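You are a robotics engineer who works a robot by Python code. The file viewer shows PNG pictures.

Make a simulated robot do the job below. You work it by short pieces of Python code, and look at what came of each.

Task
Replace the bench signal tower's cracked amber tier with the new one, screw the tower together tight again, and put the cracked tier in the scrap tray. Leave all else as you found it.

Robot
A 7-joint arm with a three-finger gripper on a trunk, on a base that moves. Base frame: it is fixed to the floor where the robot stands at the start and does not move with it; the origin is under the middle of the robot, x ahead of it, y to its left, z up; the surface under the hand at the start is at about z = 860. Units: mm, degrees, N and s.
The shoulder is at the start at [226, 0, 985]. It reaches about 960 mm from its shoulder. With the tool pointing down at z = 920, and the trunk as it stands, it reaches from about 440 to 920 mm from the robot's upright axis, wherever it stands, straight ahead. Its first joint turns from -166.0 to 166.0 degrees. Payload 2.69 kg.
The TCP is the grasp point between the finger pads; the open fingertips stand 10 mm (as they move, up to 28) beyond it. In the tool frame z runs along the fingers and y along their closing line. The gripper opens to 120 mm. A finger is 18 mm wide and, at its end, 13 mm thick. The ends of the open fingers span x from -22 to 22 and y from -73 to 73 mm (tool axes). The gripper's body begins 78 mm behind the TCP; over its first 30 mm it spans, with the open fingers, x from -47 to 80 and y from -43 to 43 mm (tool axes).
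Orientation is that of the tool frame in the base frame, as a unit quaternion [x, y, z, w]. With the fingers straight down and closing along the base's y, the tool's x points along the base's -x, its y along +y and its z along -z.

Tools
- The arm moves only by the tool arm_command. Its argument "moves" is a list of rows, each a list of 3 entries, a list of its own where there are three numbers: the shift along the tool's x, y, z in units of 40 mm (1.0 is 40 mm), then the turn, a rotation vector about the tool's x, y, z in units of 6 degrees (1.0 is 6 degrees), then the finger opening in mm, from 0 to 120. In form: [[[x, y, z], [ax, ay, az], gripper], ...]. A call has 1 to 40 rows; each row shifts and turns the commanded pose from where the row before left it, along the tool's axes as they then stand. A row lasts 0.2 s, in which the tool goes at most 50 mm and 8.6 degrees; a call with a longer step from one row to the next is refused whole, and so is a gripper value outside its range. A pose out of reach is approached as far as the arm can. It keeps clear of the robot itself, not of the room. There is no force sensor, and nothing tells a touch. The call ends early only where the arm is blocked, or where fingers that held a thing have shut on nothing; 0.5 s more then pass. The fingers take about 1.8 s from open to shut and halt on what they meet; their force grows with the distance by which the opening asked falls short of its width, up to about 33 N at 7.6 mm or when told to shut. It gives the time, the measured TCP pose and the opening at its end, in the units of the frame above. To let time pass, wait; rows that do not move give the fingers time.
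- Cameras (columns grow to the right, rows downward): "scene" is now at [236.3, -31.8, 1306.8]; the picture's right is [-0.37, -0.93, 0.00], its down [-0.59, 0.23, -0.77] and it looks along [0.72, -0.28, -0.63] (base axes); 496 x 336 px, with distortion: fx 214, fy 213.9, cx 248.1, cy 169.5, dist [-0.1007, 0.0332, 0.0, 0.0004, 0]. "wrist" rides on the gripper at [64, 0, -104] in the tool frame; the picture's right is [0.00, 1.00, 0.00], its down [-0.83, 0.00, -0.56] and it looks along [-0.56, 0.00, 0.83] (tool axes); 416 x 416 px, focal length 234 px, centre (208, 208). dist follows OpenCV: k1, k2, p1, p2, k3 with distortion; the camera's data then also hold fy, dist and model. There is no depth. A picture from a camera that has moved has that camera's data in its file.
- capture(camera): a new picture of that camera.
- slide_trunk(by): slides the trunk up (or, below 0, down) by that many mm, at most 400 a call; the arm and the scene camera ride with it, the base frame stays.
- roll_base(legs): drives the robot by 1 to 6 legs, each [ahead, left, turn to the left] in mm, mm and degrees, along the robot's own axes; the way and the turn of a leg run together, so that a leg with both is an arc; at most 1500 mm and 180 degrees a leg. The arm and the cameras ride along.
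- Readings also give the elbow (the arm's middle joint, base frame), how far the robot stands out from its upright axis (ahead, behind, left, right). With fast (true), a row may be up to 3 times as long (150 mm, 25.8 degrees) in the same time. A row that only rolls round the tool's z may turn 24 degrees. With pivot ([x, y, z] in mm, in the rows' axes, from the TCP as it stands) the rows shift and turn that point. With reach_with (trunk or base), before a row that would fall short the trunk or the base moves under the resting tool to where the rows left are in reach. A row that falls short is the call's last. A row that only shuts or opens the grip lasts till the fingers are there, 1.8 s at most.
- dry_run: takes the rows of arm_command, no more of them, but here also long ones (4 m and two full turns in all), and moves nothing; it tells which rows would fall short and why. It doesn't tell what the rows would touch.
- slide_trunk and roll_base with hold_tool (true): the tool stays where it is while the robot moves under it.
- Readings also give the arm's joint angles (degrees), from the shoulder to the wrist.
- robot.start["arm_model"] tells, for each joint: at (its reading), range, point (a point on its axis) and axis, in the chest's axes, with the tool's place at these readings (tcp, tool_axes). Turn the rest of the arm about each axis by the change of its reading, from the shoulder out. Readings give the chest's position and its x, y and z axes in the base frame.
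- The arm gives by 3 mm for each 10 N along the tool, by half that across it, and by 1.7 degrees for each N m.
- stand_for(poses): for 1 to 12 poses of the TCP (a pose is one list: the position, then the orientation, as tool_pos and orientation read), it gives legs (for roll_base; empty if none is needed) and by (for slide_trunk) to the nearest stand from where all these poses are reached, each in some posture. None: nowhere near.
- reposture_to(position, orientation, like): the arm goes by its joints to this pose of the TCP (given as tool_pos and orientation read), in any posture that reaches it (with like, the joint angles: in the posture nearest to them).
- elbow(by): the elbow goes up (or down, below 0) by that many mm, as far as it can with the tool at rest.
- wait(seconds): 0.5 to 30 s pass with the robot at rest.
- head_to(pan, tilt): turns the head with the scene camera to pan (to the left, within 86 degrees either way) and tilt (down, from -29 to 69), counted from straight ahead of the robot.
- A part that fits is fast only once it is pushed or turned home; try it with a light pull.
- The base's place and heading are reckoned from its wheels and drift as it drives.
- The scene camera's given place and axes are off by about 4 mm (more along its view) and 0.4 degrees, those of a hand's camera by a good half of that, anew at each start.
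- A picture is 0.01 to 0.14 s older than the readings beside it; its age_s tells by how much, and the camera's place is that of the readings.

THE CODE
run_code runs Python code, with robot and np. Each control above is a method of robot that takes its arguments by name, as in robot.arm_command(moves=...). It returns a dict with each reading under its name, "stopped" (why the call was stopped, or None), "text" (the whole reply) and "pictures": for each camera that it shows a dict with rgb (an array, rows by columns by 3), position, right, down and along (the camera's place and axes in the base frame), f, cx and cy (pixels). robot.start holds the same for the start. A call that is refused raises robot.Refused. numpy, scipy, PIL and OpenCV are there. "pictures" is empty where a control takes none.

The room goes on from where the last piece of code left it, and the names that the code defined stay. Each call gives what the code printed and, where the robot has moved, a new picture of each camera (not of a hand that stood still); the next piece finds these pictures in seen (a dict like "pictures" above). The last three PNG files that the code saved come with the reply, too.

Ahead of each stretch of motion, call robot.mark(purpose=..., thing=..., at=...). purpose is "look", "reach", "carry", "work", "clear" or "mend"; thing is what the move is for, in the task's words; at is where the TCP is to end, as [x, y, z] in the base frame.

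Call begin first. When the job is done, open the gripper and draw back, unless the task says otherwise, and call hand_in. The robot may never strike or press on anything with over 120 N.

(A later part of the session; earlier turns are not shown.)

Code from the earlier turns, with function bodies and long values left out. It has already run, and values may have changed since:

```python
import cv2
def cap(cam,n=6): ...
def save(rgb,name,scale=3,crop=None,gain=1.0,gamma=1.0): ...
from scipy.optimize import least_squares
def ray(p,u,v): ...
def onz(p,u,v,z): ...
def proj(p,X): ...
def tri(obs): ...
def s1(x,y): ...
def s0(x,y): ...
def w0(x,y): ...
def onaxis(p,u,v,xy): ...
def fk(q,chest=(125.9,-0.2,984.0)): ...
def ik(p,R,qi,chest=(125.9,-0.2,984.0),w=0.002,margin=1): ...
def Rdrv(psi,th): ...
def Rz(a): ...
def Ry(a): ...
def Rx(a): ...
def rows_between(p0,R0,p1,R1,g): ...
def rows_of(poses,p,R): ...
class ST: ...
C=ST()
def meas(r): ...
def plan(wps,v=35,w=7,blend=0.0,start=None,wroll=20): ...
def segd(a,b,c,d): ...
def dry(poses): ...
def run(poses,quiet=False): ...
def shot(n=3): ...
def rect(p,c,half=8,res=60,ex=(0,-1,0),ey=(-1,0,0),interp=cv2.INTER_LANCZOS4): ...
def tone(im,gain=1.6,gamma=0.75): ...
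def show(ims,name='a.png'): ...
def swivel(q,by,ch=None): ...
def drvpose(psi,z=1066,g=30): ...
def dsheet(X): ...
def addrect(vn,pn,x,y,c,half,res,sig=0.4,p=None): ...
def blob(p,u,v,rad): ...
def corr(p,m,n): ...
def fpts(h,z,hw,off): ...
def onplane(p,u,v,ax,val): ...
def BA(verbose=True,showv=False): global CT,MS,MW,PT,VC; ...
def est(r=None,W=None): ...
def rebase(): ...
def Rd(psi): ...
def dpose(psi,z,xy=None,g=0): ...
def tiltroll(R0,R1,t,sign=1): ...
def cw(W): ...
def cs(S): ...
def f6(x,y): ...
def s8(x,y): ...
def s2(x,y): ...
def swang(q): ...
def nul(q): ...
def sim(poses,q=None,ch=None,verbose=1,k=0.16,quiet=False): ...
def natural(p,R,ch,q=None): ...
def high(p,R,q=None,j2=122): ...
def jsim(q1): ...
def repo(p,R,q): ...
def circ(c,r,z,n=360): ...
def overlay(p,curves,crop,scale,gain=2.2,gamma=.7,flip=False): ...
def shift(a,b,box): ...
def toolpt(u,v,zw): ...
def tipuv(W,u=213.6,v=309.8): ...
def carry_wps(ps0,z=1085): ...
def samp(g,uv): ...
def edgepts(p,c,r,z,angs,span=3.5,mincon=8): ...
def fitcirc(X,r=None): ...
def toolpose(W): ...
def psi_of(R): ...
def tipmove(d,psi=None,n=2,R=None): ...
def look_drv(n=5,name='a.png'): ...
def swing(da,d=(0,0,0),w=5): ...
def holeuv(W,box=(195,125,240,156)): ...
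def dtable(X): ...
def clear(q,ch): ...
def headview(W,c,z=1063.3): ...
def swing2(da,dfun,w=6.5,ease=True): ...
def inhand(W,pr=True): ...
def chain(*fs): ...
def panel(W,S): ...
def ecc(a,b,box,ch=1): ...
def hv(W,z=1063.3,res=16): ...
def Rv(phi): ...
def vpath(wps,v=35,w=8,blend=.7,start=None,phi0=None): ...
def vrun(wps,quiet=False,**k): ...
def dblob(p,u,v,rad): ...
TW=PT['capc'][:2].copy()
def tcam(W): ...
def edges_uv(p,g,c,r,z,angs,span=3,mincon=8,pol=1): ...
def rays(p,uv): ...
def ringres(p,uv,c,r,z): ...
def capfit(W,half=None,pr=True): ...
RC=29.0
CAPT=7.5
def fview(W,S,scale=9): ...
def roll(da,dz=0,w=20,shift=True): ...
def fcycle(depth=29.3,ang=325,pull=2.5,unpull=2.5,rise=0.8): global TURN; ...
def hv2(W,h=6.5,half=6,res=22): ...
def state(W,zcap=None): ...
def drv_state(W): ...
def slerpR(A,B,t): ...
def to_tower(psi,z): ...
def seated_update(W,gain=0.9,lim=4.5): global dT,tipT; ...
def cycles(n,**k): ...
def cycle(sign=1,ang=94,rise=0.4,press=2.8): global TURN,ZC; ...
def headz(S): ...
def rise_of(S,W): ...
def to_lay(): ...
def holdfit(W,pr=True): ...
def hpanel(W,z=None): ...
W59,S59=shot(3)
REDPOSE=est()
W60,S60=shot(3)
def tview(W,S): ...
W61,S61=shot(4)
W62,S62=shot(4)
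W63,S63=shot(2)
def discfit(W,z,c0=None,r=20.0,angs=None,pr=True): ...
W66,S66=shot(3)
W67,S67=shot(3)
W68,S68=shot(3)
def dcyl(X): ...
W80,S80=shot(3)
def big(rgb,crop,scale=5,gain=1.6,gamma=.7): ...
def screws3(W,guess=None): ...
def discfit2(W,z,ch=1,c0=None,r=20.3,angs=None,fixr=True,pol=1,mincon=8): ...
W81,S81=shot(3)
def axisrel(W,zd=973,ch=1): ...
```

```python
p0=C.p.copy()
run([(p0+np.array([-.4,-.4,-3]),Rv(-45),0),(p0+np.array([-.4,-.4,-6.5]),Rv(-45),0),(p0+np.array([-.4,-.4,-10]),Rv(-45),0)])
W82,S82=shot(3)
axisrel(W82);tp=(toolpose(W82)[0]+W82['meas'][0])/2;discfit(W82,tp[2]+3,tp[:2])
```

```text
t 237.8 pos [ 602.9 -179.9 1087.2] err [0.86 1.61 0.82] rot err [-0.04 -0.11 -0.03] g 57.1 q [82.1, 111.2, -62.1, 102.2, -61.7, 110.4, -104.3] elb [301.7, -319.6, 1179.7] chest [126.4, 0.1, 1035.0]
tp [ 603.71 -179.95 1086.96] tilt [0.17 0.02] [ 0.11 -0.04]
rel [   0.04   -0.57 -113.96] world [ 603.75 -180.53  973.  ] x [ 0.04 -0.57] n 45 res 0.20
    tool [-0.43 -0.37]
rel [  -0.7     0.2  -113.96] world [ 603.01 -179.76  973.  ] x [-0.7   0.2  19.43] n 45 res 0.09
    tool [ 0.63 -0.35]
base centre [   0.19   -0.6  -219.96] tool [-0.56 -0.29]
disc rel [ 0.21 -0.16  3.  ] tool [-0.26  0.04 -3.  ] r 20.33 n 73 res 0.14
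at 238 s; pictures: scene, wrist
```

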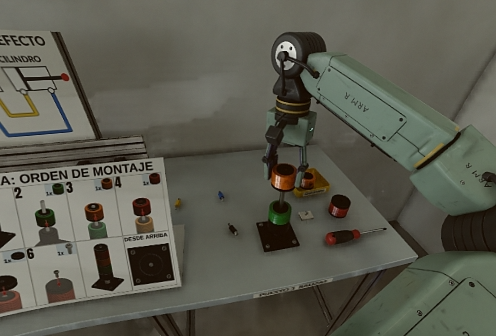

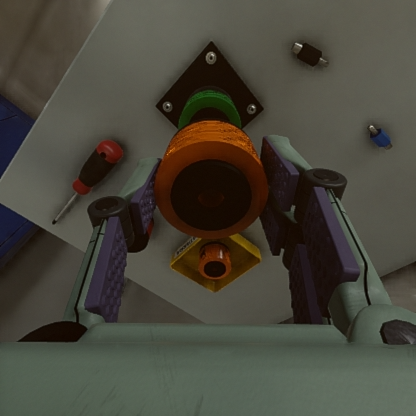

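```python
p0=C.p.copy()
ps=[(np.r_[p0[:2],z],Rv(-45),0) for z in (1078,1064,1050,1036,1024,1016,1011.5,1008.5)]
sim(ps,verbose=0)
run(ps)
W83,S83=shot(3)
tp=(toolpose(W83)[0]+W83['meas'][0])/2;print(tp);discfit(W83,tp[2]+3,tp[:2])
show([big(S83['rgb'],(245,150,325,260),8),big(S67['rgb'],(245,150,325,260),8)],'b.png')
```

```text
7 [ 602. -182. 1008.] [ 79.  95. -61. 111. -74. 115. -99.] e0.0 elb [ 323. -345. 1083.] tow -14 sheet 178
   min clear [-14.1  178.32] max err 0.0
t 239.8 pos [ 602.7 -179.3 1010.1] err [0.66 2.21 1.6 ] rot err [-0.15 -0.06 -0.03] g 57.1 q [85.2, 108.4, -69.7, 110.8, -65.4, 101.3, -103.6] elb [286.9, -335.1, 1160.4] chest [126.0, 0.5, 1034.7]
[ 603.19 -179.67 1009.34]
disc rel [ 0.25 -0.29  3.  ] tool [-0.39 -0.03 -3.  ] r 20.36 n 73 res 0.16
at 240 s; pictures: scene, wrist, b.png
```

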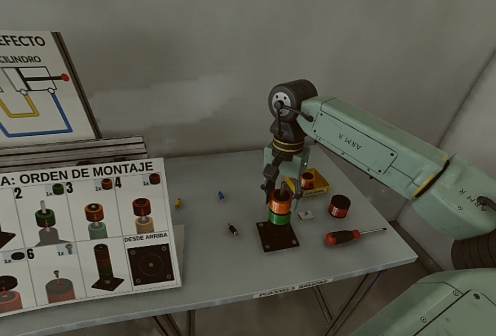

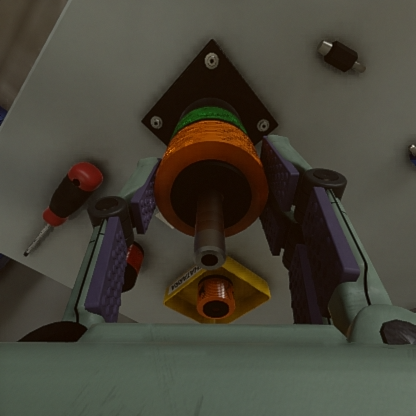

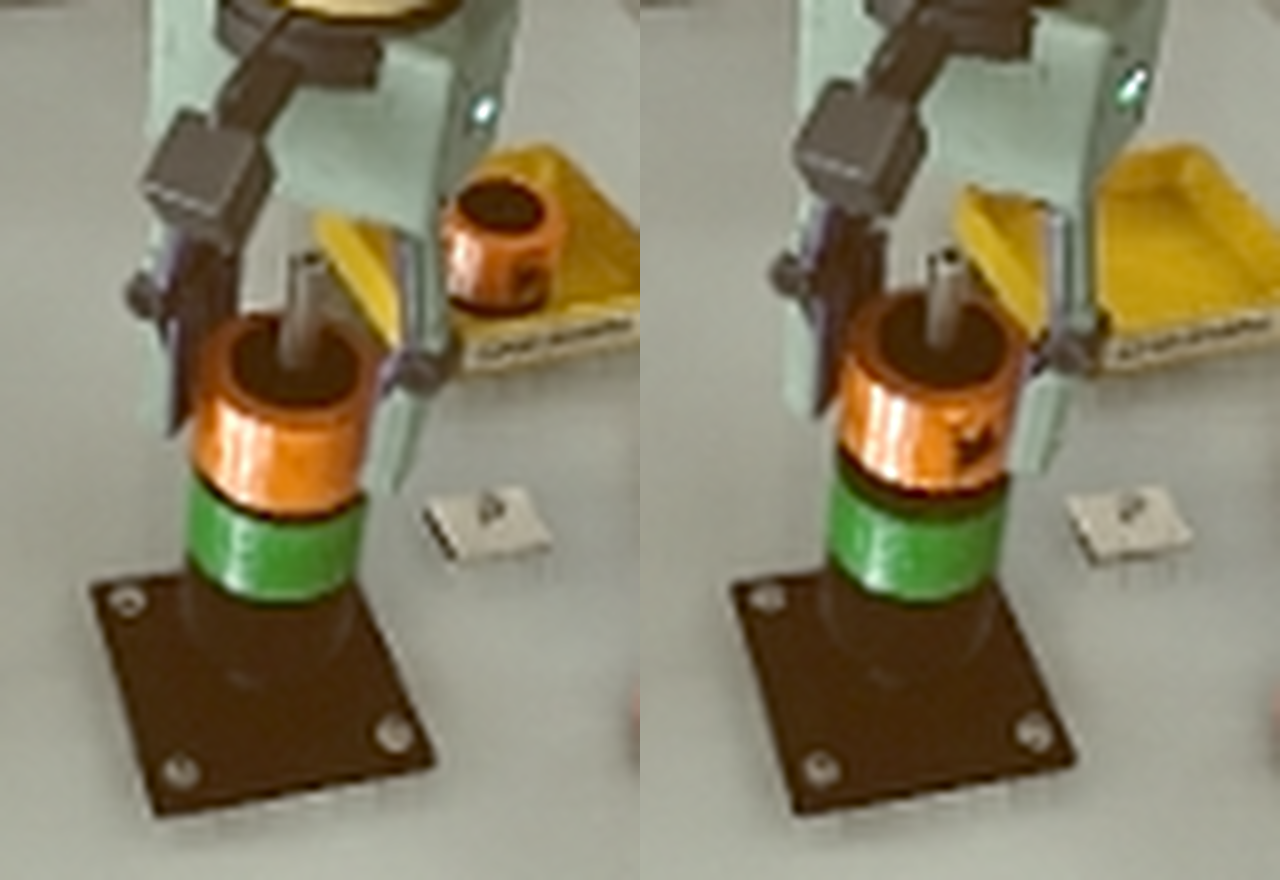

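```python
names=[k for k in globals() if k[0] in 'WS' and k[1:].isdigit() and 58<=int(k[1:])<=83]
for k in sorted(names,key=lambda s:int(s[1:])):
    if k[0]=='W': print(k,globals()[k]['meas'][0],globals()[k]['cmd'][0], np.round(globals()[k]['q']))
show([big(W83['rgb'],(160,150,260,285),7),big(W66['rgb'],(160,150,260,285),7)],'a.png')
show([big(S83['rgb'],(255,165,305,240),12),big(S66['rgb'],(255,165,305,240),12)],'b.png')
print(REDPOSE)
```

```text
W58 [ 604.2 -182.8 1048. ] [ 602.73 -181.33 1048.89] [  84.  108.  -65.  107.  -64.  107. -104.]
W59 [ 602.5 -180.4 1047.5] [ 601.38 -180.15 1048.89] [  84.  108.  -65.  107.  -64.  107. -104.]
W60 [ 601.  -179.8 1056.8] [ 601.38 -180.15 1056.89] [  83.  109.  -64.  106.  -64.  108. -104.]
W61 [ 601.4 -180.2 1108.7] [ 602.08 -180.65 1108.89] [  82.  113.  -61.  100.  -60.  112. -105.]
W62 [ 644.7 -400.9  902.4] [ 645. -400.  904.] [  86.  100.  -86.   82.  -81.   95. -137.]
W63 [ 644.1 -402.2  895.7] [ 644.89 -400.47  894.8 ] [  86.   99.  -86.   82.  -81.   95. -137.]
W64 [ 603.  -181.3 1082.6] [ 603.47 -181.04 1080.  ] [  83.  112.  -64.  103.  -61.  108. -105.]
W65 [ 605.  -180.  1007.8] [ 603.66 -180.75 1008.5 ] [  85.  107.  -70.  110.  -66.  102. -104.]
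W66 [ 602.3 -180.6 1008.4] [ 602.28 -181.35 1008.5 ] [  85.  107.  -69.  111.  -66.  102. -104.]
W67 [ 602.5 -181.3 1018.7] [ 602.28 -181.35 1018.5 ] [  85.  108.  -68.  110.  -65.  103. -104.]
W68 [ 601.9 -181.8 1110.7] [ 602.28 -181.35 1110.5 ] [  82.  113.  -61.   99.  -60.  112. -106.]
W69 [ 792.3 -356.6  944.3] [ 792.8 -355.4  945. ] [  57.  101.  -84.   49.  -86.  101. -142.]
W70 [ 795.3 -342.7  995.2] [ 797.63 -341.12  994.3 ] [  54.  105.  -83.   45.  -84.  105. -142.]
W71 [889.6 -70.8 947.2] [890.1  -70.22 948.  ] [  29.  114. -115.   49.  -56.   89. -120.]
W72 [888.6 -70.3 900. ] [889.32 -70.46 898.  ] [  31.  110. -113.   54.  -60.   85. -118.]
W73 [888.7 -70.5 900.1] [889.32 -70.46 898.  ] [  31.  111. -113.   54.  -60.   85. -117.]
W80 [ 600.7 -183.2 1104.4] [ 603.47 -181.04 1104.  ] [  82.  112.  -61.  100.  -61.  112. -105.]
W81 [ 602.7 -180.1 1096.7] [ 602.44 -181.11 1096.38] [  82.  112.  -62.  101.  -61.  111. -105.]
W82 [ 602.9 -179.9 1087.2] [ 602.04 -181.51 1086.38] [  82.  111.  -62.  102.  -62.  110. -104.]
W83 [ 602.7 -179.3 1010.1] [ 602.04 -181.51 1008.5 ] [  85.  108.  -70.  111.  -65.  101. -104.]
(array([ 602.57, -180.41, 1048.33]), array([[-0.71,  0.7 ,  0.  ],
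       [ 0.7 ,  0.71,  0.  ],
       [-0.  ,  0.  , -1.  ]]))
at 240 s; pictures: a.png, b.png
```

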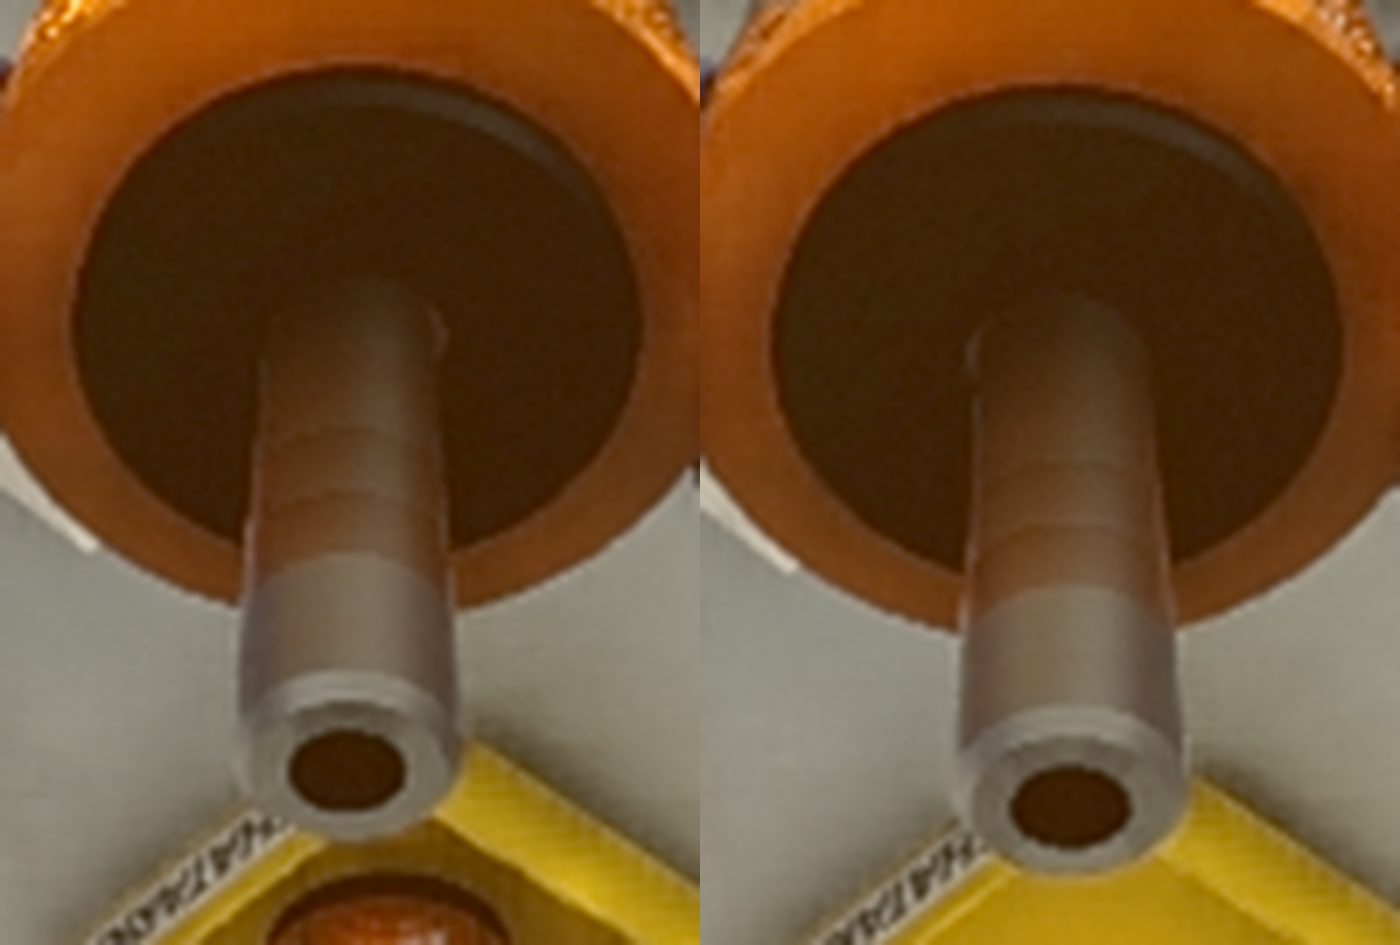

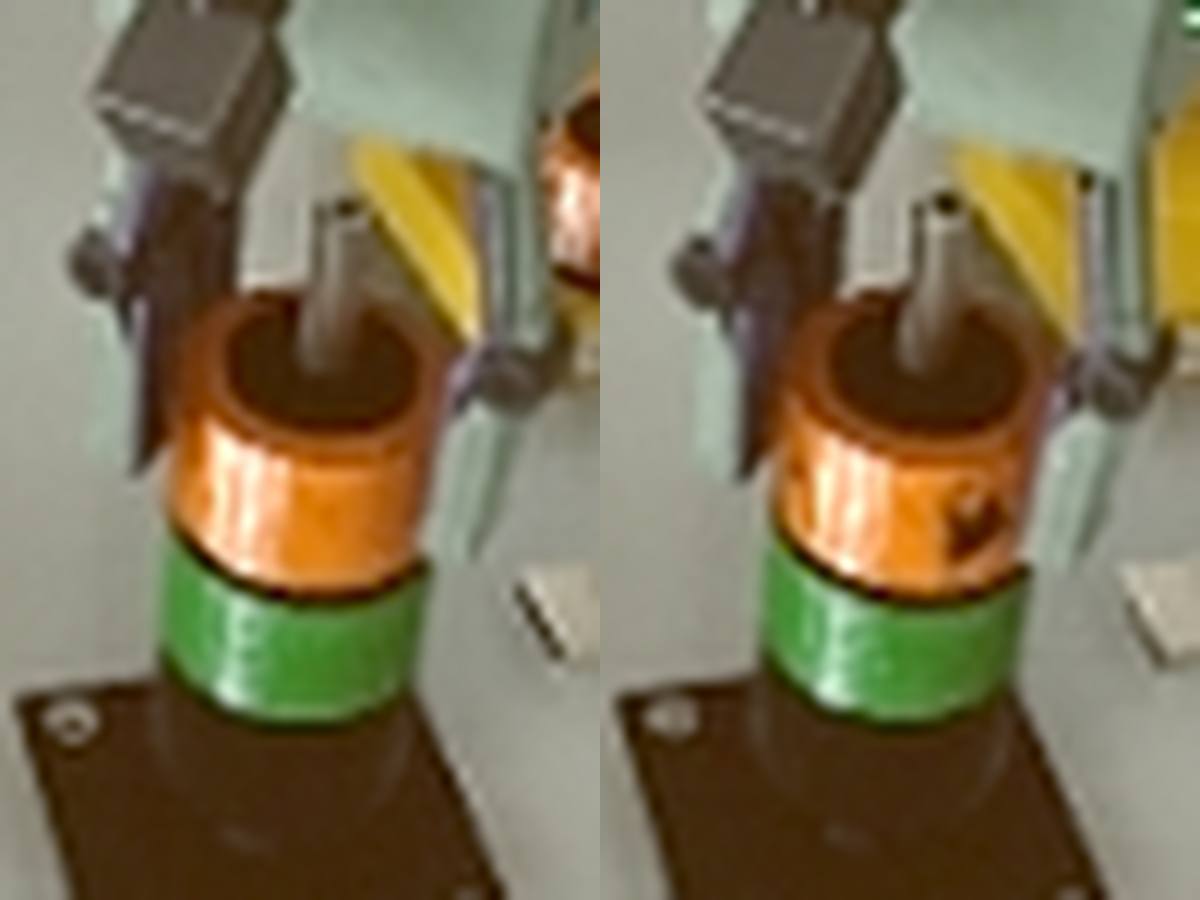

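```python
robot.mark(purpose="clear",thing="new amber tier",at=[float(TW[0]),float(TW[1]),1095])
p0=C.p.copy()
run([(p0,C.R,76)])
robot.mark(purpose="reach",thing="red tier with cap",at=[645,-401.5,898.5])
wps=[(np.r_[p0[:2],1102],-45,76),(np.r_[618,-262,1102],-45,76),(np.r_[645,-401.5,995],-45,76),(np.r_[645,-401.5,945],-45,76)]
ps=vpath(wps,v=34,blend=.55)
sim(ps)
```

```text
t 240.5 pos [ 603.2 -179.2 1009.8] err [1.16 2.31 1.3 ] rot err [-0.15 -0.06 -0.03] g 75.9 q [85.2, 108.4, -69.7, 110.8, -65.4, 101.3, -103.5] elb [286.8, -331.4, 1161.2] chest [126.0, 0.7, 1034.7]
0 [ 602. -182. 1025.] [  84.  106.  -66.  109.  -66.  106. -103.] e0.0 elb [ 294. -336. 1149.] tow 3 sheet 198
1 [ 602. -182. 1059.] [  82.  106.  -62.  106.  -65.  111. -102.] e0.0 elb [ 306. -332. 1151.] tow 36 sheet 205
2 [ 603. -185. 1089.] [  80.  107.  -59.  101.  -65.  115. -103.] e0.0 elb [ 314. -327. 1158.] tow 66 sheet 215
3 [ 607. -206. 1101.] [  81.  109.  -60.   97.  -65.  115. -108.] e0.0 elb [ 308. -324. 1171.] tow 80 sheet 227
4 [ 613. -238. 1101.] [  82.  110.  -62.   93.  -66.  115. -114.] e0.0 elb [ 303. -325. 1172.] tow 89 sheet 227
5 [ 619. -269. 1094.] [  82.  109.  -64.   90.  -69.  115. -119.] e0.0 elb [ 302. -328. 1166.] tow 97 sheet 227
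6 [ 625. -296. 1076.] [  82.  106.  -65.   88.  -73.  115. -122.] e0.0 elb [ 303. -333. 1150.] tow 101 sheet 227
7 [ 630. -322. 1056.] [  82.  104.  -66.   85.  -77.  115. -126.] e0.0 elb [ 304. -338. 1134.] tow 108 sheet 227
8 [ 635. -348. 1036.] [  82.  102.  -67.   83.  -80.  114. -130.] e0.0 elb [ 305. -341. 1122.] tow 112 sheet 208
9 [ 640. -375. 1015.] [  82.  101.  -69.   79.  -83.  112. -134.] e0.0 elb [ 307. -343. 1113.] tow 124 sheet 188
10 [ 644. -395.  992.] [  82.   99.  -72.   77.  -85.  110. -138.] e0.0 elb [ 308. -345. 1104.] tow 130 sheet 165
11 [ 645. -401.  962.] [  83.   97.  -74.   78.  -86.  107. -138.] e0.0 elb [ 303. -348. 1091.] tow 122 sheet 134
12 [ 645. -402.  945.] [  84.   97.  -76.   79.  -86.  105. -138.] e0.0 elb [ 300. -350. 1086.] tow 117 sheet 117
   min clear [  2.64 117.4 ] max err 0.0
at 241 s; pictures: scene, wrist
```

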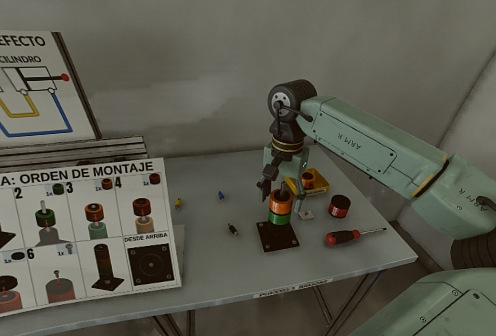

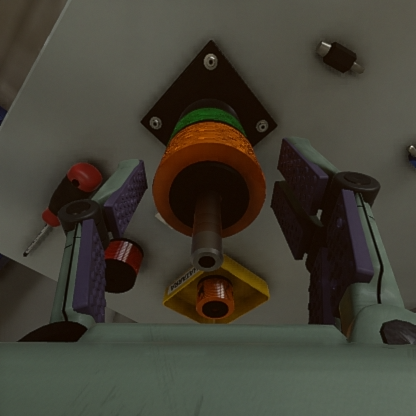

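```python
W84,S84=shot(3)
run(ps);C.phi=-45
W85,S85=shot(3)
```

```text
t 243.6 pos [ 644.2 -397.1  944.4] err [-0.8  4.4 -0.6] rot err [ 0.15  0.06 -0.13] g 75.9 q [84.9, 102.6, -82.9, 80.3, -78.4, 98.9, -137.8] elb [293.2, -347.2, 1120.2] chest [125.6, 1.4, 1033.6]
at 244 s; pictures: scene, wrist
```

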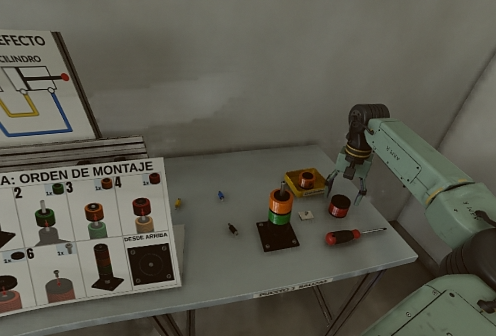

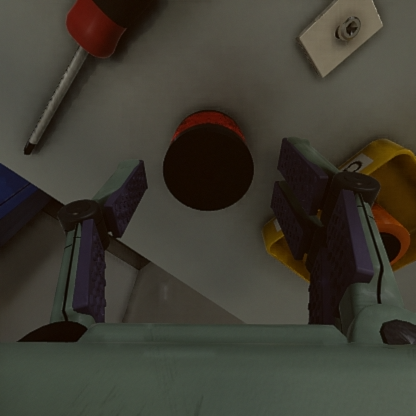

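```python
print(RC,CAPT)
def capfit2(W,c0,half=80,pr=True,wz=.03):
    p,R=tcam(W);tp=(toolpose(W)[0]+W['meas'][0])/2;c=np.array(c0,float)-tp;f=np.degrees(np.arctan2(-R[1,0],-R[0,0]));z0=c[2]
    I=W['rgb'].astype(float)
    for it in range(3):
        far=edges_uv(p,I[...,1],c,RC,c[2],f+np.arange(-half,half+.1,2.),span=5 if it==0 else 2)
        near=edges_uv(p,I[...,0]-I[...,1],c,RC,c[2]-CAPT,f+180+np.arange(-48,48.1,2.),span=4 if it==0 else 1.8,mincon=6)
        s=least_squares(lambda x:np.r_[ringres(p,far,x,RC,x[2]),ringres(p,near,x,RC,x[2]-CAPT),(x[2]-z0)*wz],c,loss='cauchy',f_scale=.15);c=s.x
    if pr: print('cap rel. TCP',c,'tool',R.T@c,'n',len(far),len(near),'res %.2f'%np.median(np.abs(s.fun)),'world',c+tp)
    return c
cr=capfit2(W85,[645,-401.5,910.5])
for W in (W59,W60,W61,W62,W63):
    tp=(toolpose(W)[0]+W['meas'][0])/2
    capfit2(W,tp+[0,0,12],half=30)
show([big(W85['rgb'],(150,95,270,225),6,2.2),big(W61['rgb'],(130,105,290,278),4.5,2.2)[:780].repeat(1,0) if False else cv2.resize(big(W61['rgb'],(130,105,290,278),4.5,2.2),(720,780))],'a.png')
```

```text
29.0 7.5
cap rel. TCP [  2.11  -4.31 -34.63] tool [-4.57 -1.61 34.63] n 81 49 res 0.07 world [ 646.61 -401.59  910.18]
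cap rel. TCP [ 0.77 -0.7  12.19] tool [ -1.05   0.06 -12.19] n 31 49 res 0.09 world [ 603.37 -181.08 1060.51]
cap rel. TCP [ 0.75 -0.65 12.27] tool [ -1.02   0.08 -12.27] n 31 49 res 0.08 world [ 602.6  -179.93 1068.89]
cap rel. TCP [ 0.82 -0.57 12.25] tool [ -1.02   0.18 -12.25] n 31 49 res 0.08 world [ 602.62 -180.27 1120.63]
cap rel. TCP [ 0.94 -0.34 12.34] tool [ -0.93   0.41 -12.34] n 31 49 res 0.08 world [ 645.85 -400.79  914.5 ]
cap rel. TCP [ 0.93 -0.36 15.46] tool [ -0.93   0.42 -15.46] n 31 49 res 0.10 world [ 646.   -402.37  910.91]
at 244 s; pictures: a.png
```

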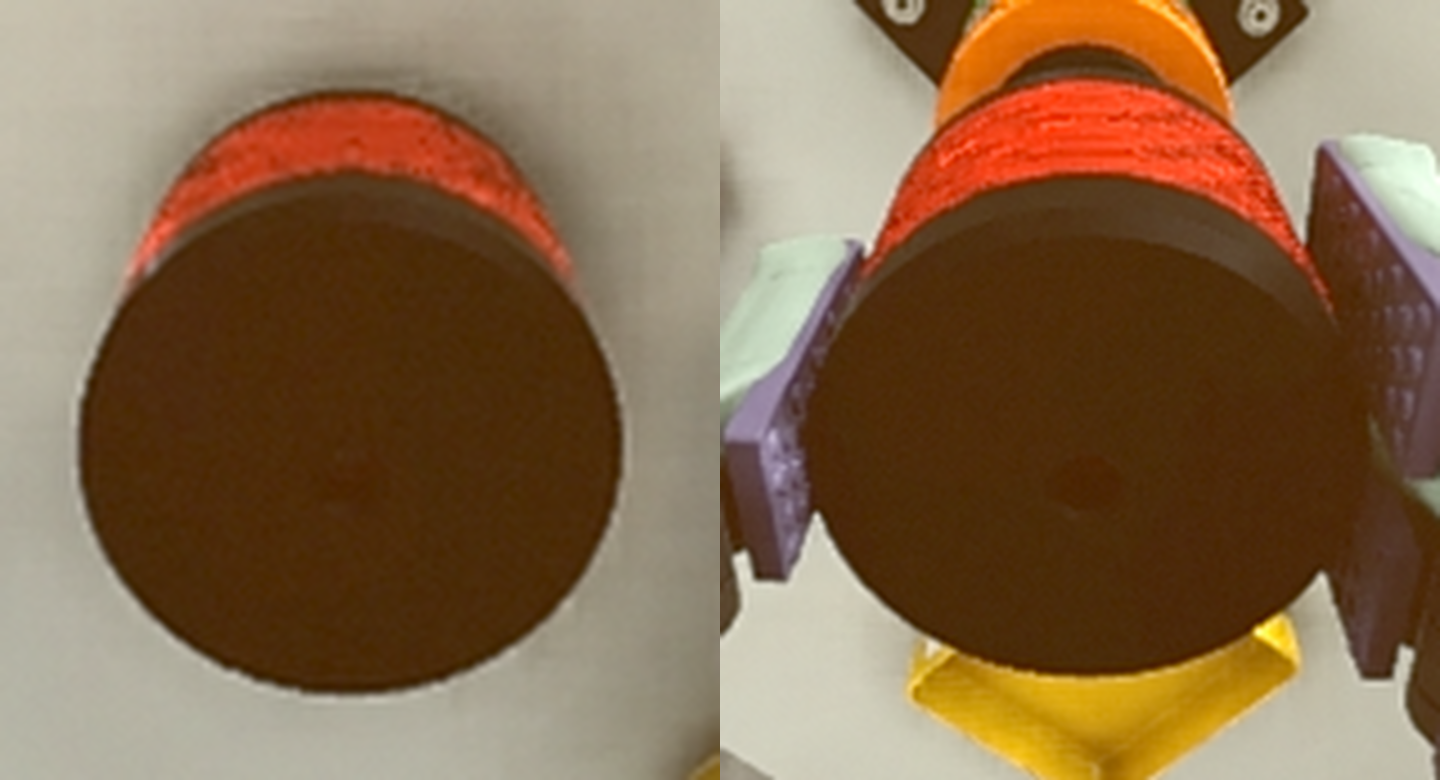

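```python
rebase();p0=C.p.copy()
d=np.array([2.1,-4.1,0])
run([(p0+d*.7+[0,0,-10],Rv(-45),76),(p0+d+[0,0,-32],Rv(-45),76),(p0+d+[0,0,-46.5],Rv(-45),76)])
W86,S86=shot(3)
cr=capfit2(W86,[646,-401.5,910.5],half=40)
```

```text
t 244.7 pos [ 647.  -403.5  900.8] err [ 0.49 -2.08  2.51] rot err [ 0.15  0.06 -0.13] g 75.9 q [84.9, 99.3, -85.8, 81.0, -81.3, 95.6, -138.0] elb [293.0, -348.5, 1094.0] chest [125.6, 1.4, 1033.6]
cap rel. TCP [-1.75  2.04 10.67] tool [  2.7    0.23 -10.67] n 41 49 res 0.07 world [ 645.45 -401.22  910.5 ]
at 245 s; pictures: scene, wrist
```

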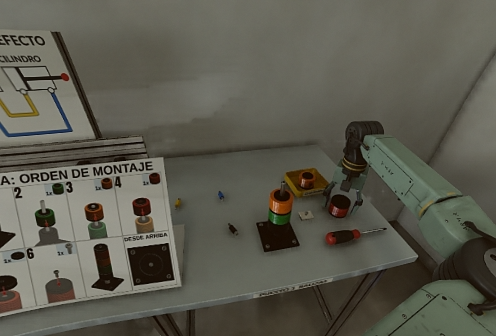

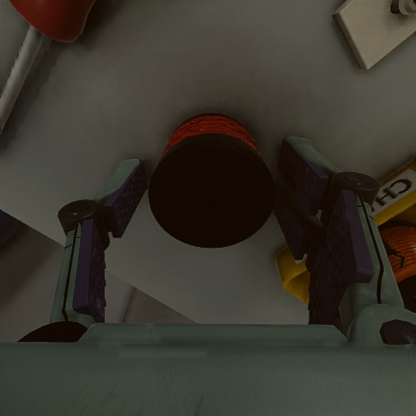

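```python
rebase();p0=C.p.copy()
run([(p0+[-1.6,1.8,-1.2],Rv(-45),66),(p0+[-1.6,1.8,-1.2],Rv(-45),0)])
W87,S87=shot(3)
cr=capfit2(W87,[646,-401.5,910.5],half=30)
rebase();p0=C.p.copy()
wps=[(p0+[0,0,95],-45,0),(np.r_[618,-262,1116],-45,0),(np.r_[TW,1116],-45,0),(np.r_[TW,1102],-45,0)]
ps=vpath(wps,v=32,blend=.6)
sim(ps)
```

```text
t 246.2 pos [ 645.9 -401.4  898.4] err [ 0.36  0.1  -0.22] rot err [-0.42  0.18 -0.03] g 56.7 q [85.3, 99.3, -85.9, 82.2, -81.6, 95.3, -137.4] elb [290.0, -351.1, 1096.1] chest [125.6, 1.4, 1033.5]
cap rel. TCP [ 0.3   0.06 12.21] tool [ -0.22   0.18 -12.21] n 31 49 res 0.08 world [ 646.36 -401.52  910.47]
0 [ 646. -402.  914.] [  85.  100.  -85.   81.  -81.   97. -138.] e0.0 elb [ 292. -348. 1100.] tow 112 sheet 86
1 [ 646. -402.  946.] [  84.  102.  -82.   79.  -79.  100. -139.] e0.0 elb [ 295. -344. 1114.] tow 117 sheet 118
2 [ 646. -400.  977.] [  84.  104.  -80.   77.  -78.  103. -139.] e0.0 elb [ 299. -340. 1127.] tow 126 sheet 149
3 [ 643. -388. 1003.] [  83.  105.  -78.   77.  -77.  105. -138.] e0.0 elb [ 300. -337. 1137.] tow 130 sheet 175
4 [ 639. -367. 1024.] [  84.  106.  -75.   80.  -76.  107. -134.] e0.0 elb [ 297. -335. 1144.] tow 121 sheet 196
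5 [ 634. -343. 1045.] [  84.  107.  -72.   82.  -74.  110. -131.] e0.0 elb [ 297. -333. 1151.] tow 114 sheet 217
6 [ 630. -320. 1065.] [  83.  108.  -69.   84.  -73.  112. -127.] e0.0 elb [ 298. -331. 1156.] tow 113 sheet 227
7 [ 625. -296. 1086.] [  82.  108.  -65.   86.  -72.  115. -123.] e0.0 elb [ 302. -328. 1161.] tow 108 sheet 227
8 [ 620. -272. 1105.] [  82.  111.  -64.   87.  -68.  115. -120.] e0.0 elb [ 302. -322. 1176.] tow 108 sheet 227
9 [ 615. -245. 1115.] [  82.  112.  -63.   90.  -65.  115. -116.] e0.0 elb [ 302. -318. 1185.] tow 104 sheet 227
10 [ 609. -214. 1116.] [  81.  112.  -61.   94.  -63.  115. -111.] e0.0 elb [ 305. -317. 1185.] tow 96 sheet 227
11 [ 605. -189. 1110.] [  80.  111.  -59.   98.  -63.  115. -106.] e0.0 elb [ 311. -319. 1178.] tow 87 sheet 225
12 [ 603. -181. 1102.] [  80.  109.  -59.  100.  -63.  115. -103.] e0.0 elb [ 315. -321. 1171.] tow 79 sheet 216
   min clear [79.4 86.4] max err 0.0
at 246 s; pictures: scene, wrist
```

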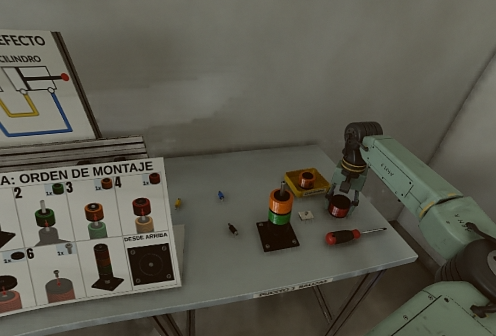

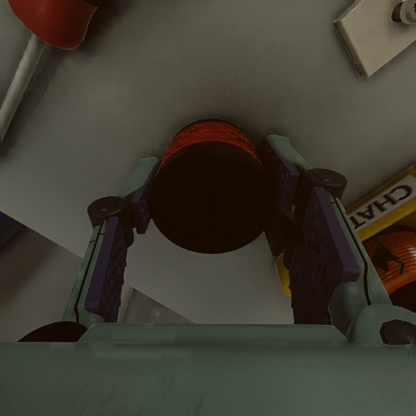

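```python
robot.mark(purpose="carry",thing="red tier with cap",at=[float(TW[0]),float(TW[1]),1048.3])
run(ps)
W88,S88=shot(3)
tp=(toolpose(W88)[0]+W88['meas'][0])/2
capfit2(W88,tp+[0,0,12],half=30)
def baserel(W):
    p,R=tcam(W);tp=(toolpose(W)[0]+W['meas'][0])/2;print('tp',tp,'tilt',np.degrees(R[:2,2]),np.degrees(W['meas'][1][:2,2]))
    P=[]
    for u,v in screws3(W):
        u,v=blob(W,u,v,7);P.append(onz(p,u,v,867-tp[2]))
    P=np.array(P);c=(P[1]+P[2])/2;print('base centre',c,'tool',(Rv(-45).T@c)[:2]);return c
for W in (W59,W60,W61,W83,W88): baserel(W)
```

```text
t 249.2 pos [ 603.1 -180.8 1100.6] err [-0.37  0.24 -1.4 ] rot err [ 0.21 -0.09 -0.43] g 56.7 q [82.6, 113.8, -62.3, 100.4, -59.6, 110.0, -105.3] elb [302.1, -315.5, 1196.4] chest [125.7, 1.4, 1034.1]
cap rel. TCP [ 0.33 -0.15 12.02] tool [ -0.33   0.15 -12.02] n 31 49 res 0.06 world [ 603.37 -181.11 1112.61]
tp [ 602.59 -180.38 1048.32] tilt [0.07 0.01] [0.15 0.06]
base centre [   2.02   -0.5  -181.32] tool [-1.78  1.07]
tp [ 601.85 -179.28 1056.62] tilt [ 0.14 -0.03] [0.15 0.06]
base centre [   1.75   -1.49 -189.62] tool [-2.29  0.18]
tp [ 601.8  -179.7  1108.38] tilt [ 0.14 -0.07] [0.04 0.11]
base centre [   2.42   -1.97 -241.38] tool [-3.11  0.32]
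tp [ 603.19 -179.67 1009.34] tilt [ 0.04 -0.06] [ 0.06 -0.15]
base centre [   0.14   -0.95 -142.34] tool [-0.77 -0.57]
tp [ 603.04 -180.97 1100.59] tilt [0.06 0.07] [0.09 0.21]
base centre [   0.38   -0.85 -233.59] tool [-0.87 -0.33]
at 249 s; pictures: scene, wrist
```

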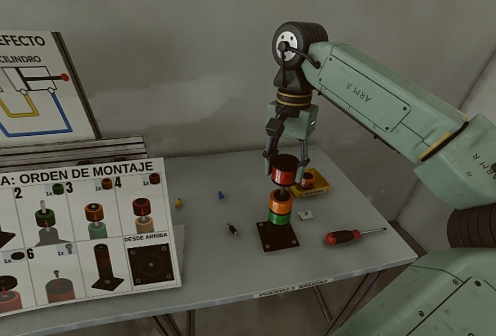

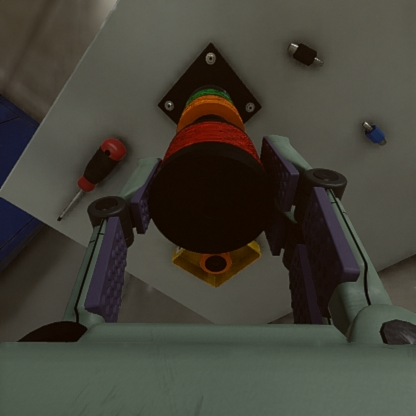

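```python
rebase();p0=C.p.copy()
run([(p0+[-.5,-.2,-6.5],Rv(-45),0)])
W89,S89=shot(3)
baserel(W89)
```

```text
t 249.7 pos [ 604.  -180.9 1092.8] err [ 1.51  0.27 -1.27] rot err [ 0.21 -0.09 -0.03] g 56.7 q [82.8, 113.0, -62.7, 101.3, -60.1, 109.5, -105.5] elb [299.3, -319.4, 1191.4] chest [125.8, 1.3, 1034.1]
tp [ 603.48 -180.26 1092.8 ] tilt [-0.01  0.24] [0.09 0.21]
base centre [  -0.04   -0.66 -225.8 ] tool [-0.43 -0.5 ]
at 250 s; pictures: scene, wrist
```

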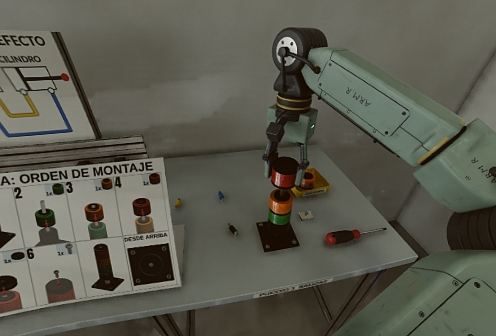

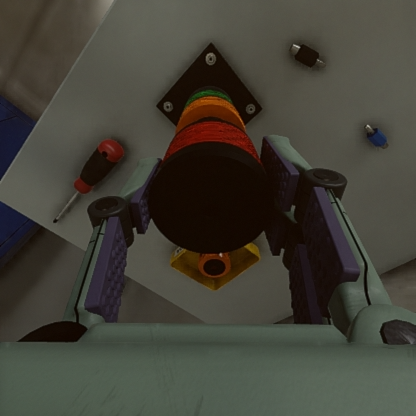

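```python
p0=C.p.copy()
run([(p0+np.array([-.4,-.6,-2.5]),Rv(-45),0),(p0+np.array([-.4,-.6,-5.5]),Rv(-45),0),(p0+np.array([-.4,-.6,-9]),Rv(-45),0)])
W90,S90=shot(3)
baserel(W90);tp=(toolpose(W90)[0]+W90['meas'][0])/2
capfit2(W90,tp+[0,0,12],half=30)
```

```text
t 250.6 pos [ 601.8 -183.  1086.6] err [-0.29 -1.23  1.53] rot err [ 0.32 -0.13 -0.03] g 56.7 q [83.3, 112.2, -63.0, 102.2, -60.7, 109.1, -105.6] elb [296.1, -319.4, 1186.1] chest [126.4, -1.8, 1034.6]
tp [ 601.89 -182.65 1085.94] tilt [0.04 0.46] [0.13 0.32]
base centre [   0.89    1.86 -218.94] tool [0.69 1.95]
cap rel. TCP [ 0.39 -0.22 11.86] tool [ -0.37   0.19 -11.86] n 31 49 res 0.07 world [ 602.28 -182.87 1097.8 ]
at 251 s; pictures: scene, wrist
```

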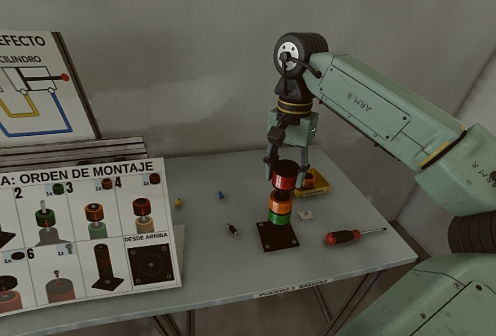

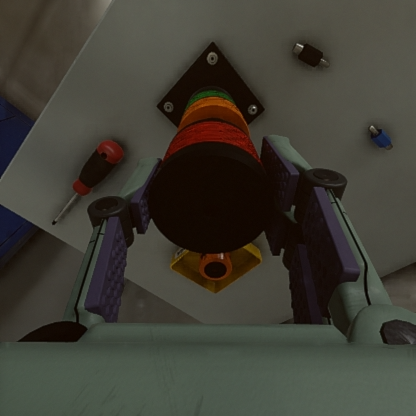

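```python
print(C.r['text'])
show([big(W89['rgb'],(140,40,280,260),5,2),big(W90['rgb'],(140,40,280,260),5,2)],'a.png')
show([big(S89['rgb'],(258,145,312,235),11),big(S90['rgb'],(258,145,312,235),11)],'b.png')
```

```text
clock: 250.6
tool_pos: [601.8, -183.0, 1086.6]
orientation: [0.383, 0.924, 0.003, 0.0]
grip_width: 56.7
joint angles: [83.3, 112.2, -63.0, 102.2, -60.7, 109.1, -105.6]
elbow: [296.1, -319.4, 1186.1]
joints allow a turn about the tool's z of: [0.0, -70.0]
trunk travel left (down, up): [-612.0, 1.0]
robot x, y, heading: [-1.1, 4.1, -0.1]
stands out: [651.0, 306.0, 306.0, 395.0]
chest position: [126.4, -1.8, 1034.6]
chest axes: [[1.0, 0.0001, 0.0], [-0.0001, 1.0, -0.0002], [0.0, 0.0002, 1.0]]
head pan, tilt: [-11.9, 35.1]
at 251 s; pictures: a.png, b.png
```

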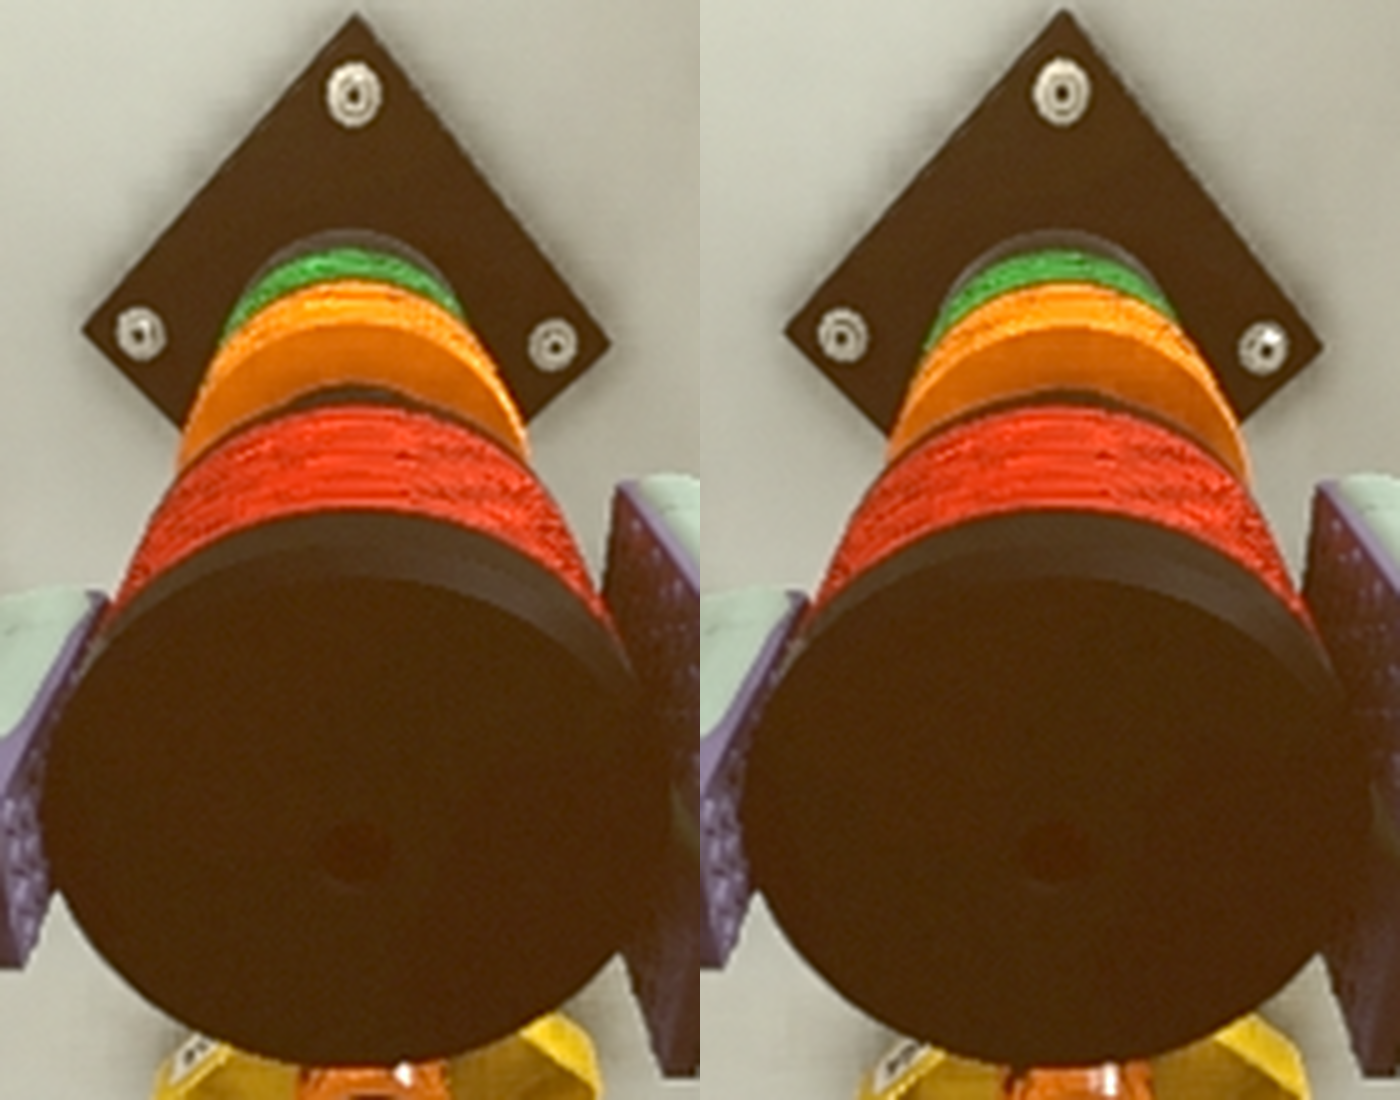

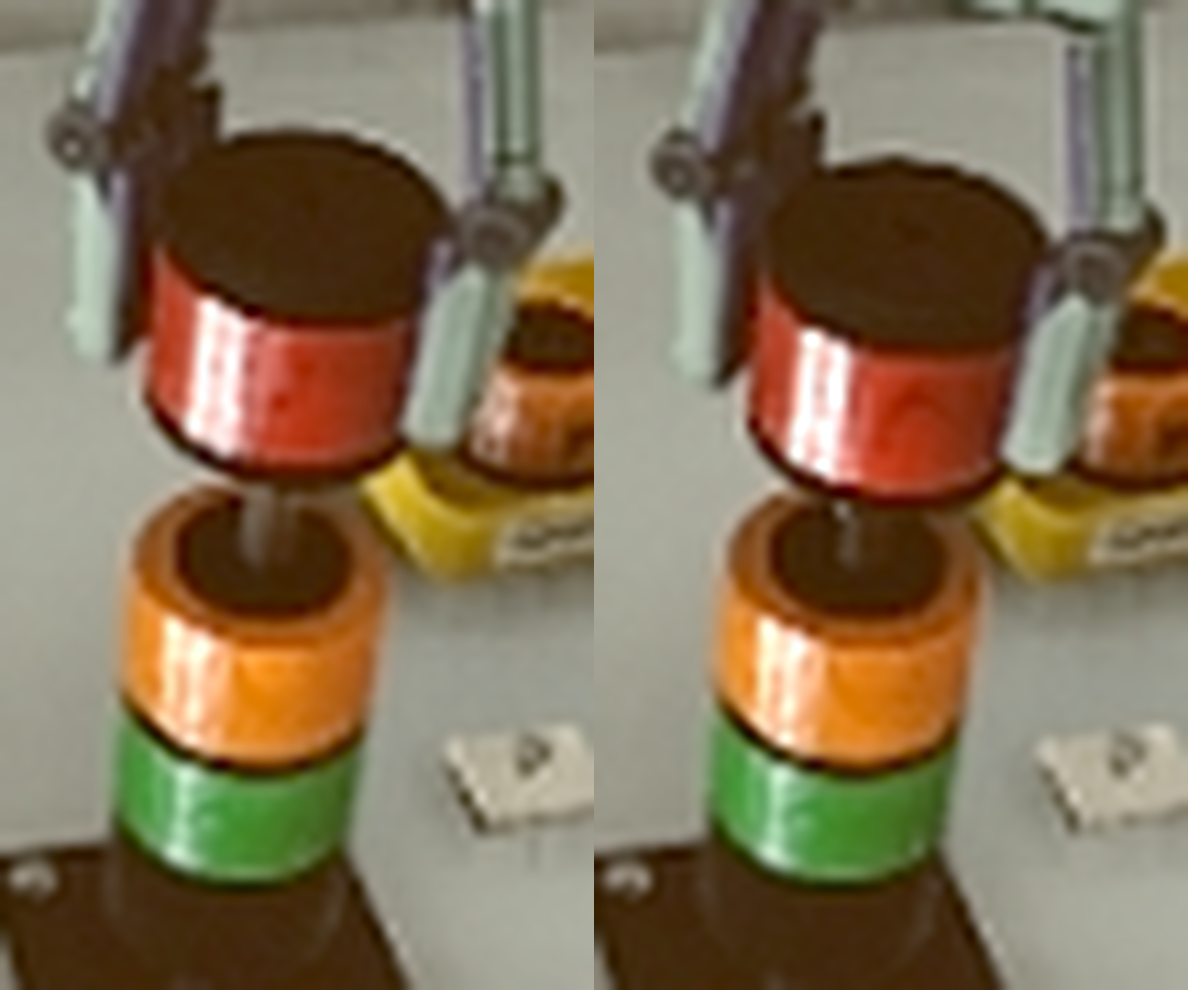

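```python
rebase();p0=C.p.copy()
run([(p0+np.array([.6,2.0,-.3]),Rv(-45),0)])
W91,S91=shot(3)
baserel(W91);tp=(toolpose(W91)[0]+W91['meas'][0])/2
capfit2(W91,tp+[0,0,12],half=30)
```

```text
t 251.1 pos [ 603.9 -181.7 1085.4] err [ 1.43 -0.92 -0.28] rot err [-0.32  0.13 -0.03] g 56.7 q [82.9, 112.5, -63.3, 102.3, -60.9, 109.0, -105.3] elb [297.1, -320.1, 1186.9] chest [126.5, -2.0, 1034.4]
tp [ 603.86 -181.26 1084.09] tilt [-0.1  -0.21] [-0.13 -0.32]
base centre [  -0.48   -0.03 -217.09] tool [ 0.32 -0.36]
cap rel. TCP [ 0.32 -0.1  12.06] tool [ -0.32   0.11 -12.06] n 31 49 res 0.07 world [ 604.18 -181.37 1096.15]
at 251 s; pictures: scene, wrist
```

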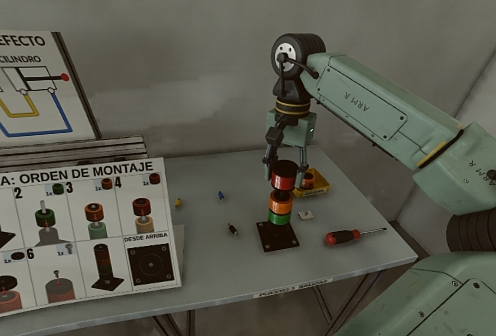

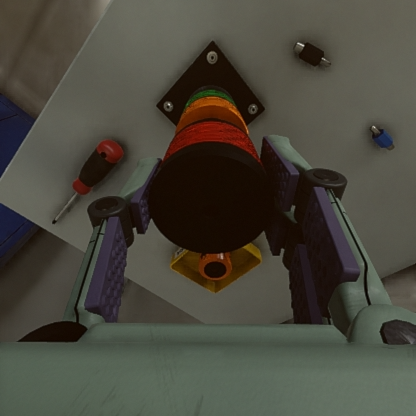

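```python
p0=C.p.copy()
run([(p0+np.array([-.5,.5,-2]),Rv(-45),0),(p0+np.array([-.5,.5,-7]),Rv(-45),0)])
W92,S92=shot(3)
baserel(W92);tp=(toolpose(W92)[0]+W92['meas'][0])/2
capfit2(W92,tp+[0,0,12],half=30)
```

```text
t 251.9 pos [ 602.3 -180.9 1077.9] err [ 0.33 -0.62 -0.78] rot err [-0.21  0.09 -0.03] g 56.7 q [83.1, 111.9, -63.6, 103.4, -61.3, 108.4, -104.9] elb [296.6, -320.9, 1186.7] chest [126.5, -2.0, 1034.5]
tp [ 602.65 -180.42 1076.88] tilt [ 0.03 -0.18] [-0.09 -0.21]
base centre [   0.34   -0.72 -209.88] tool [-0.75 -0.27]
cap rel. TCP [ 0.3  -0.06 12.16] tool [ -0.29   0.15 -12.16] n 30 49 res 0.08 world [ 602.94 -180.48 1089.05]
at 252 s; pictures: scene, wrist
```

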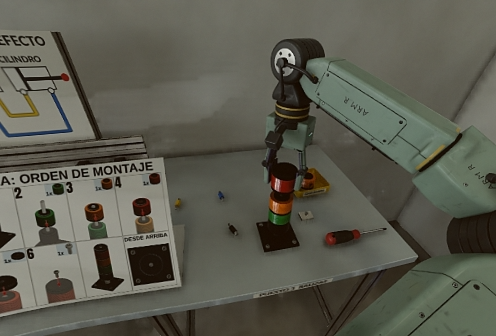

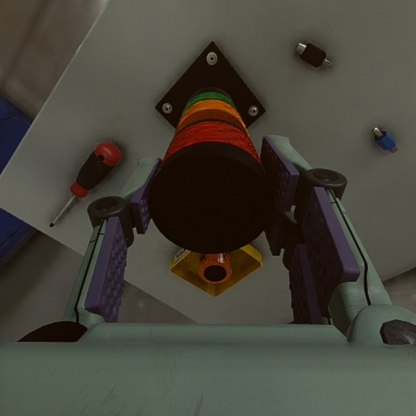

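```python
p0=C.p.copy()
run([(p0+np.array([0,0,-d]),Rv(-45),0) for d in (7,17,24,28,30.7)])
W93,S93=shot(3)
baserel(W93);tp=(toolpose(W93)[0]+W93['meas'][0])/2
capfit2(W93,tp+[0,0,12],half=30)
show([big(W59['rgb'],(140,40,280,260),5,2),big(W93['rgb'],(140,40,280,260),5,2)],'a.png')
show([big(S59['rgb'],(258,145,312,235),11),big(S93['rgb'],(258,145,312,235),11)],'b.png')
```

```text
t 253.2 pos [ 602.5 -180.6 1049.2] err [ 0.53 -0.32  1.22] rot err [-0.11  0.04  0.18] g 56.7 q [83.7, 109.5, -65.6, 106.7, -63.5, 106.2, -104.0] elb [293.3, -332.7, 1169.1] chest [126.4, -2.0, 1034.5]
tp [ 603.09 -180.2  1048.49] tilt [ 0.03 -0.2 ] [-0.04 -0.11]
base centre [   0.41   -0.95 -181.49] tool [-0.96 -0.39]
cap rel. TCP [ 0.26 -0.08 12.19] tool [ -0.28   0.1  -12.19] n 31 49 res 0.07 world [ 603.35 -180.28 1060.68]
at 253 s; pictures: scene, wrist, a.png, b.png
```

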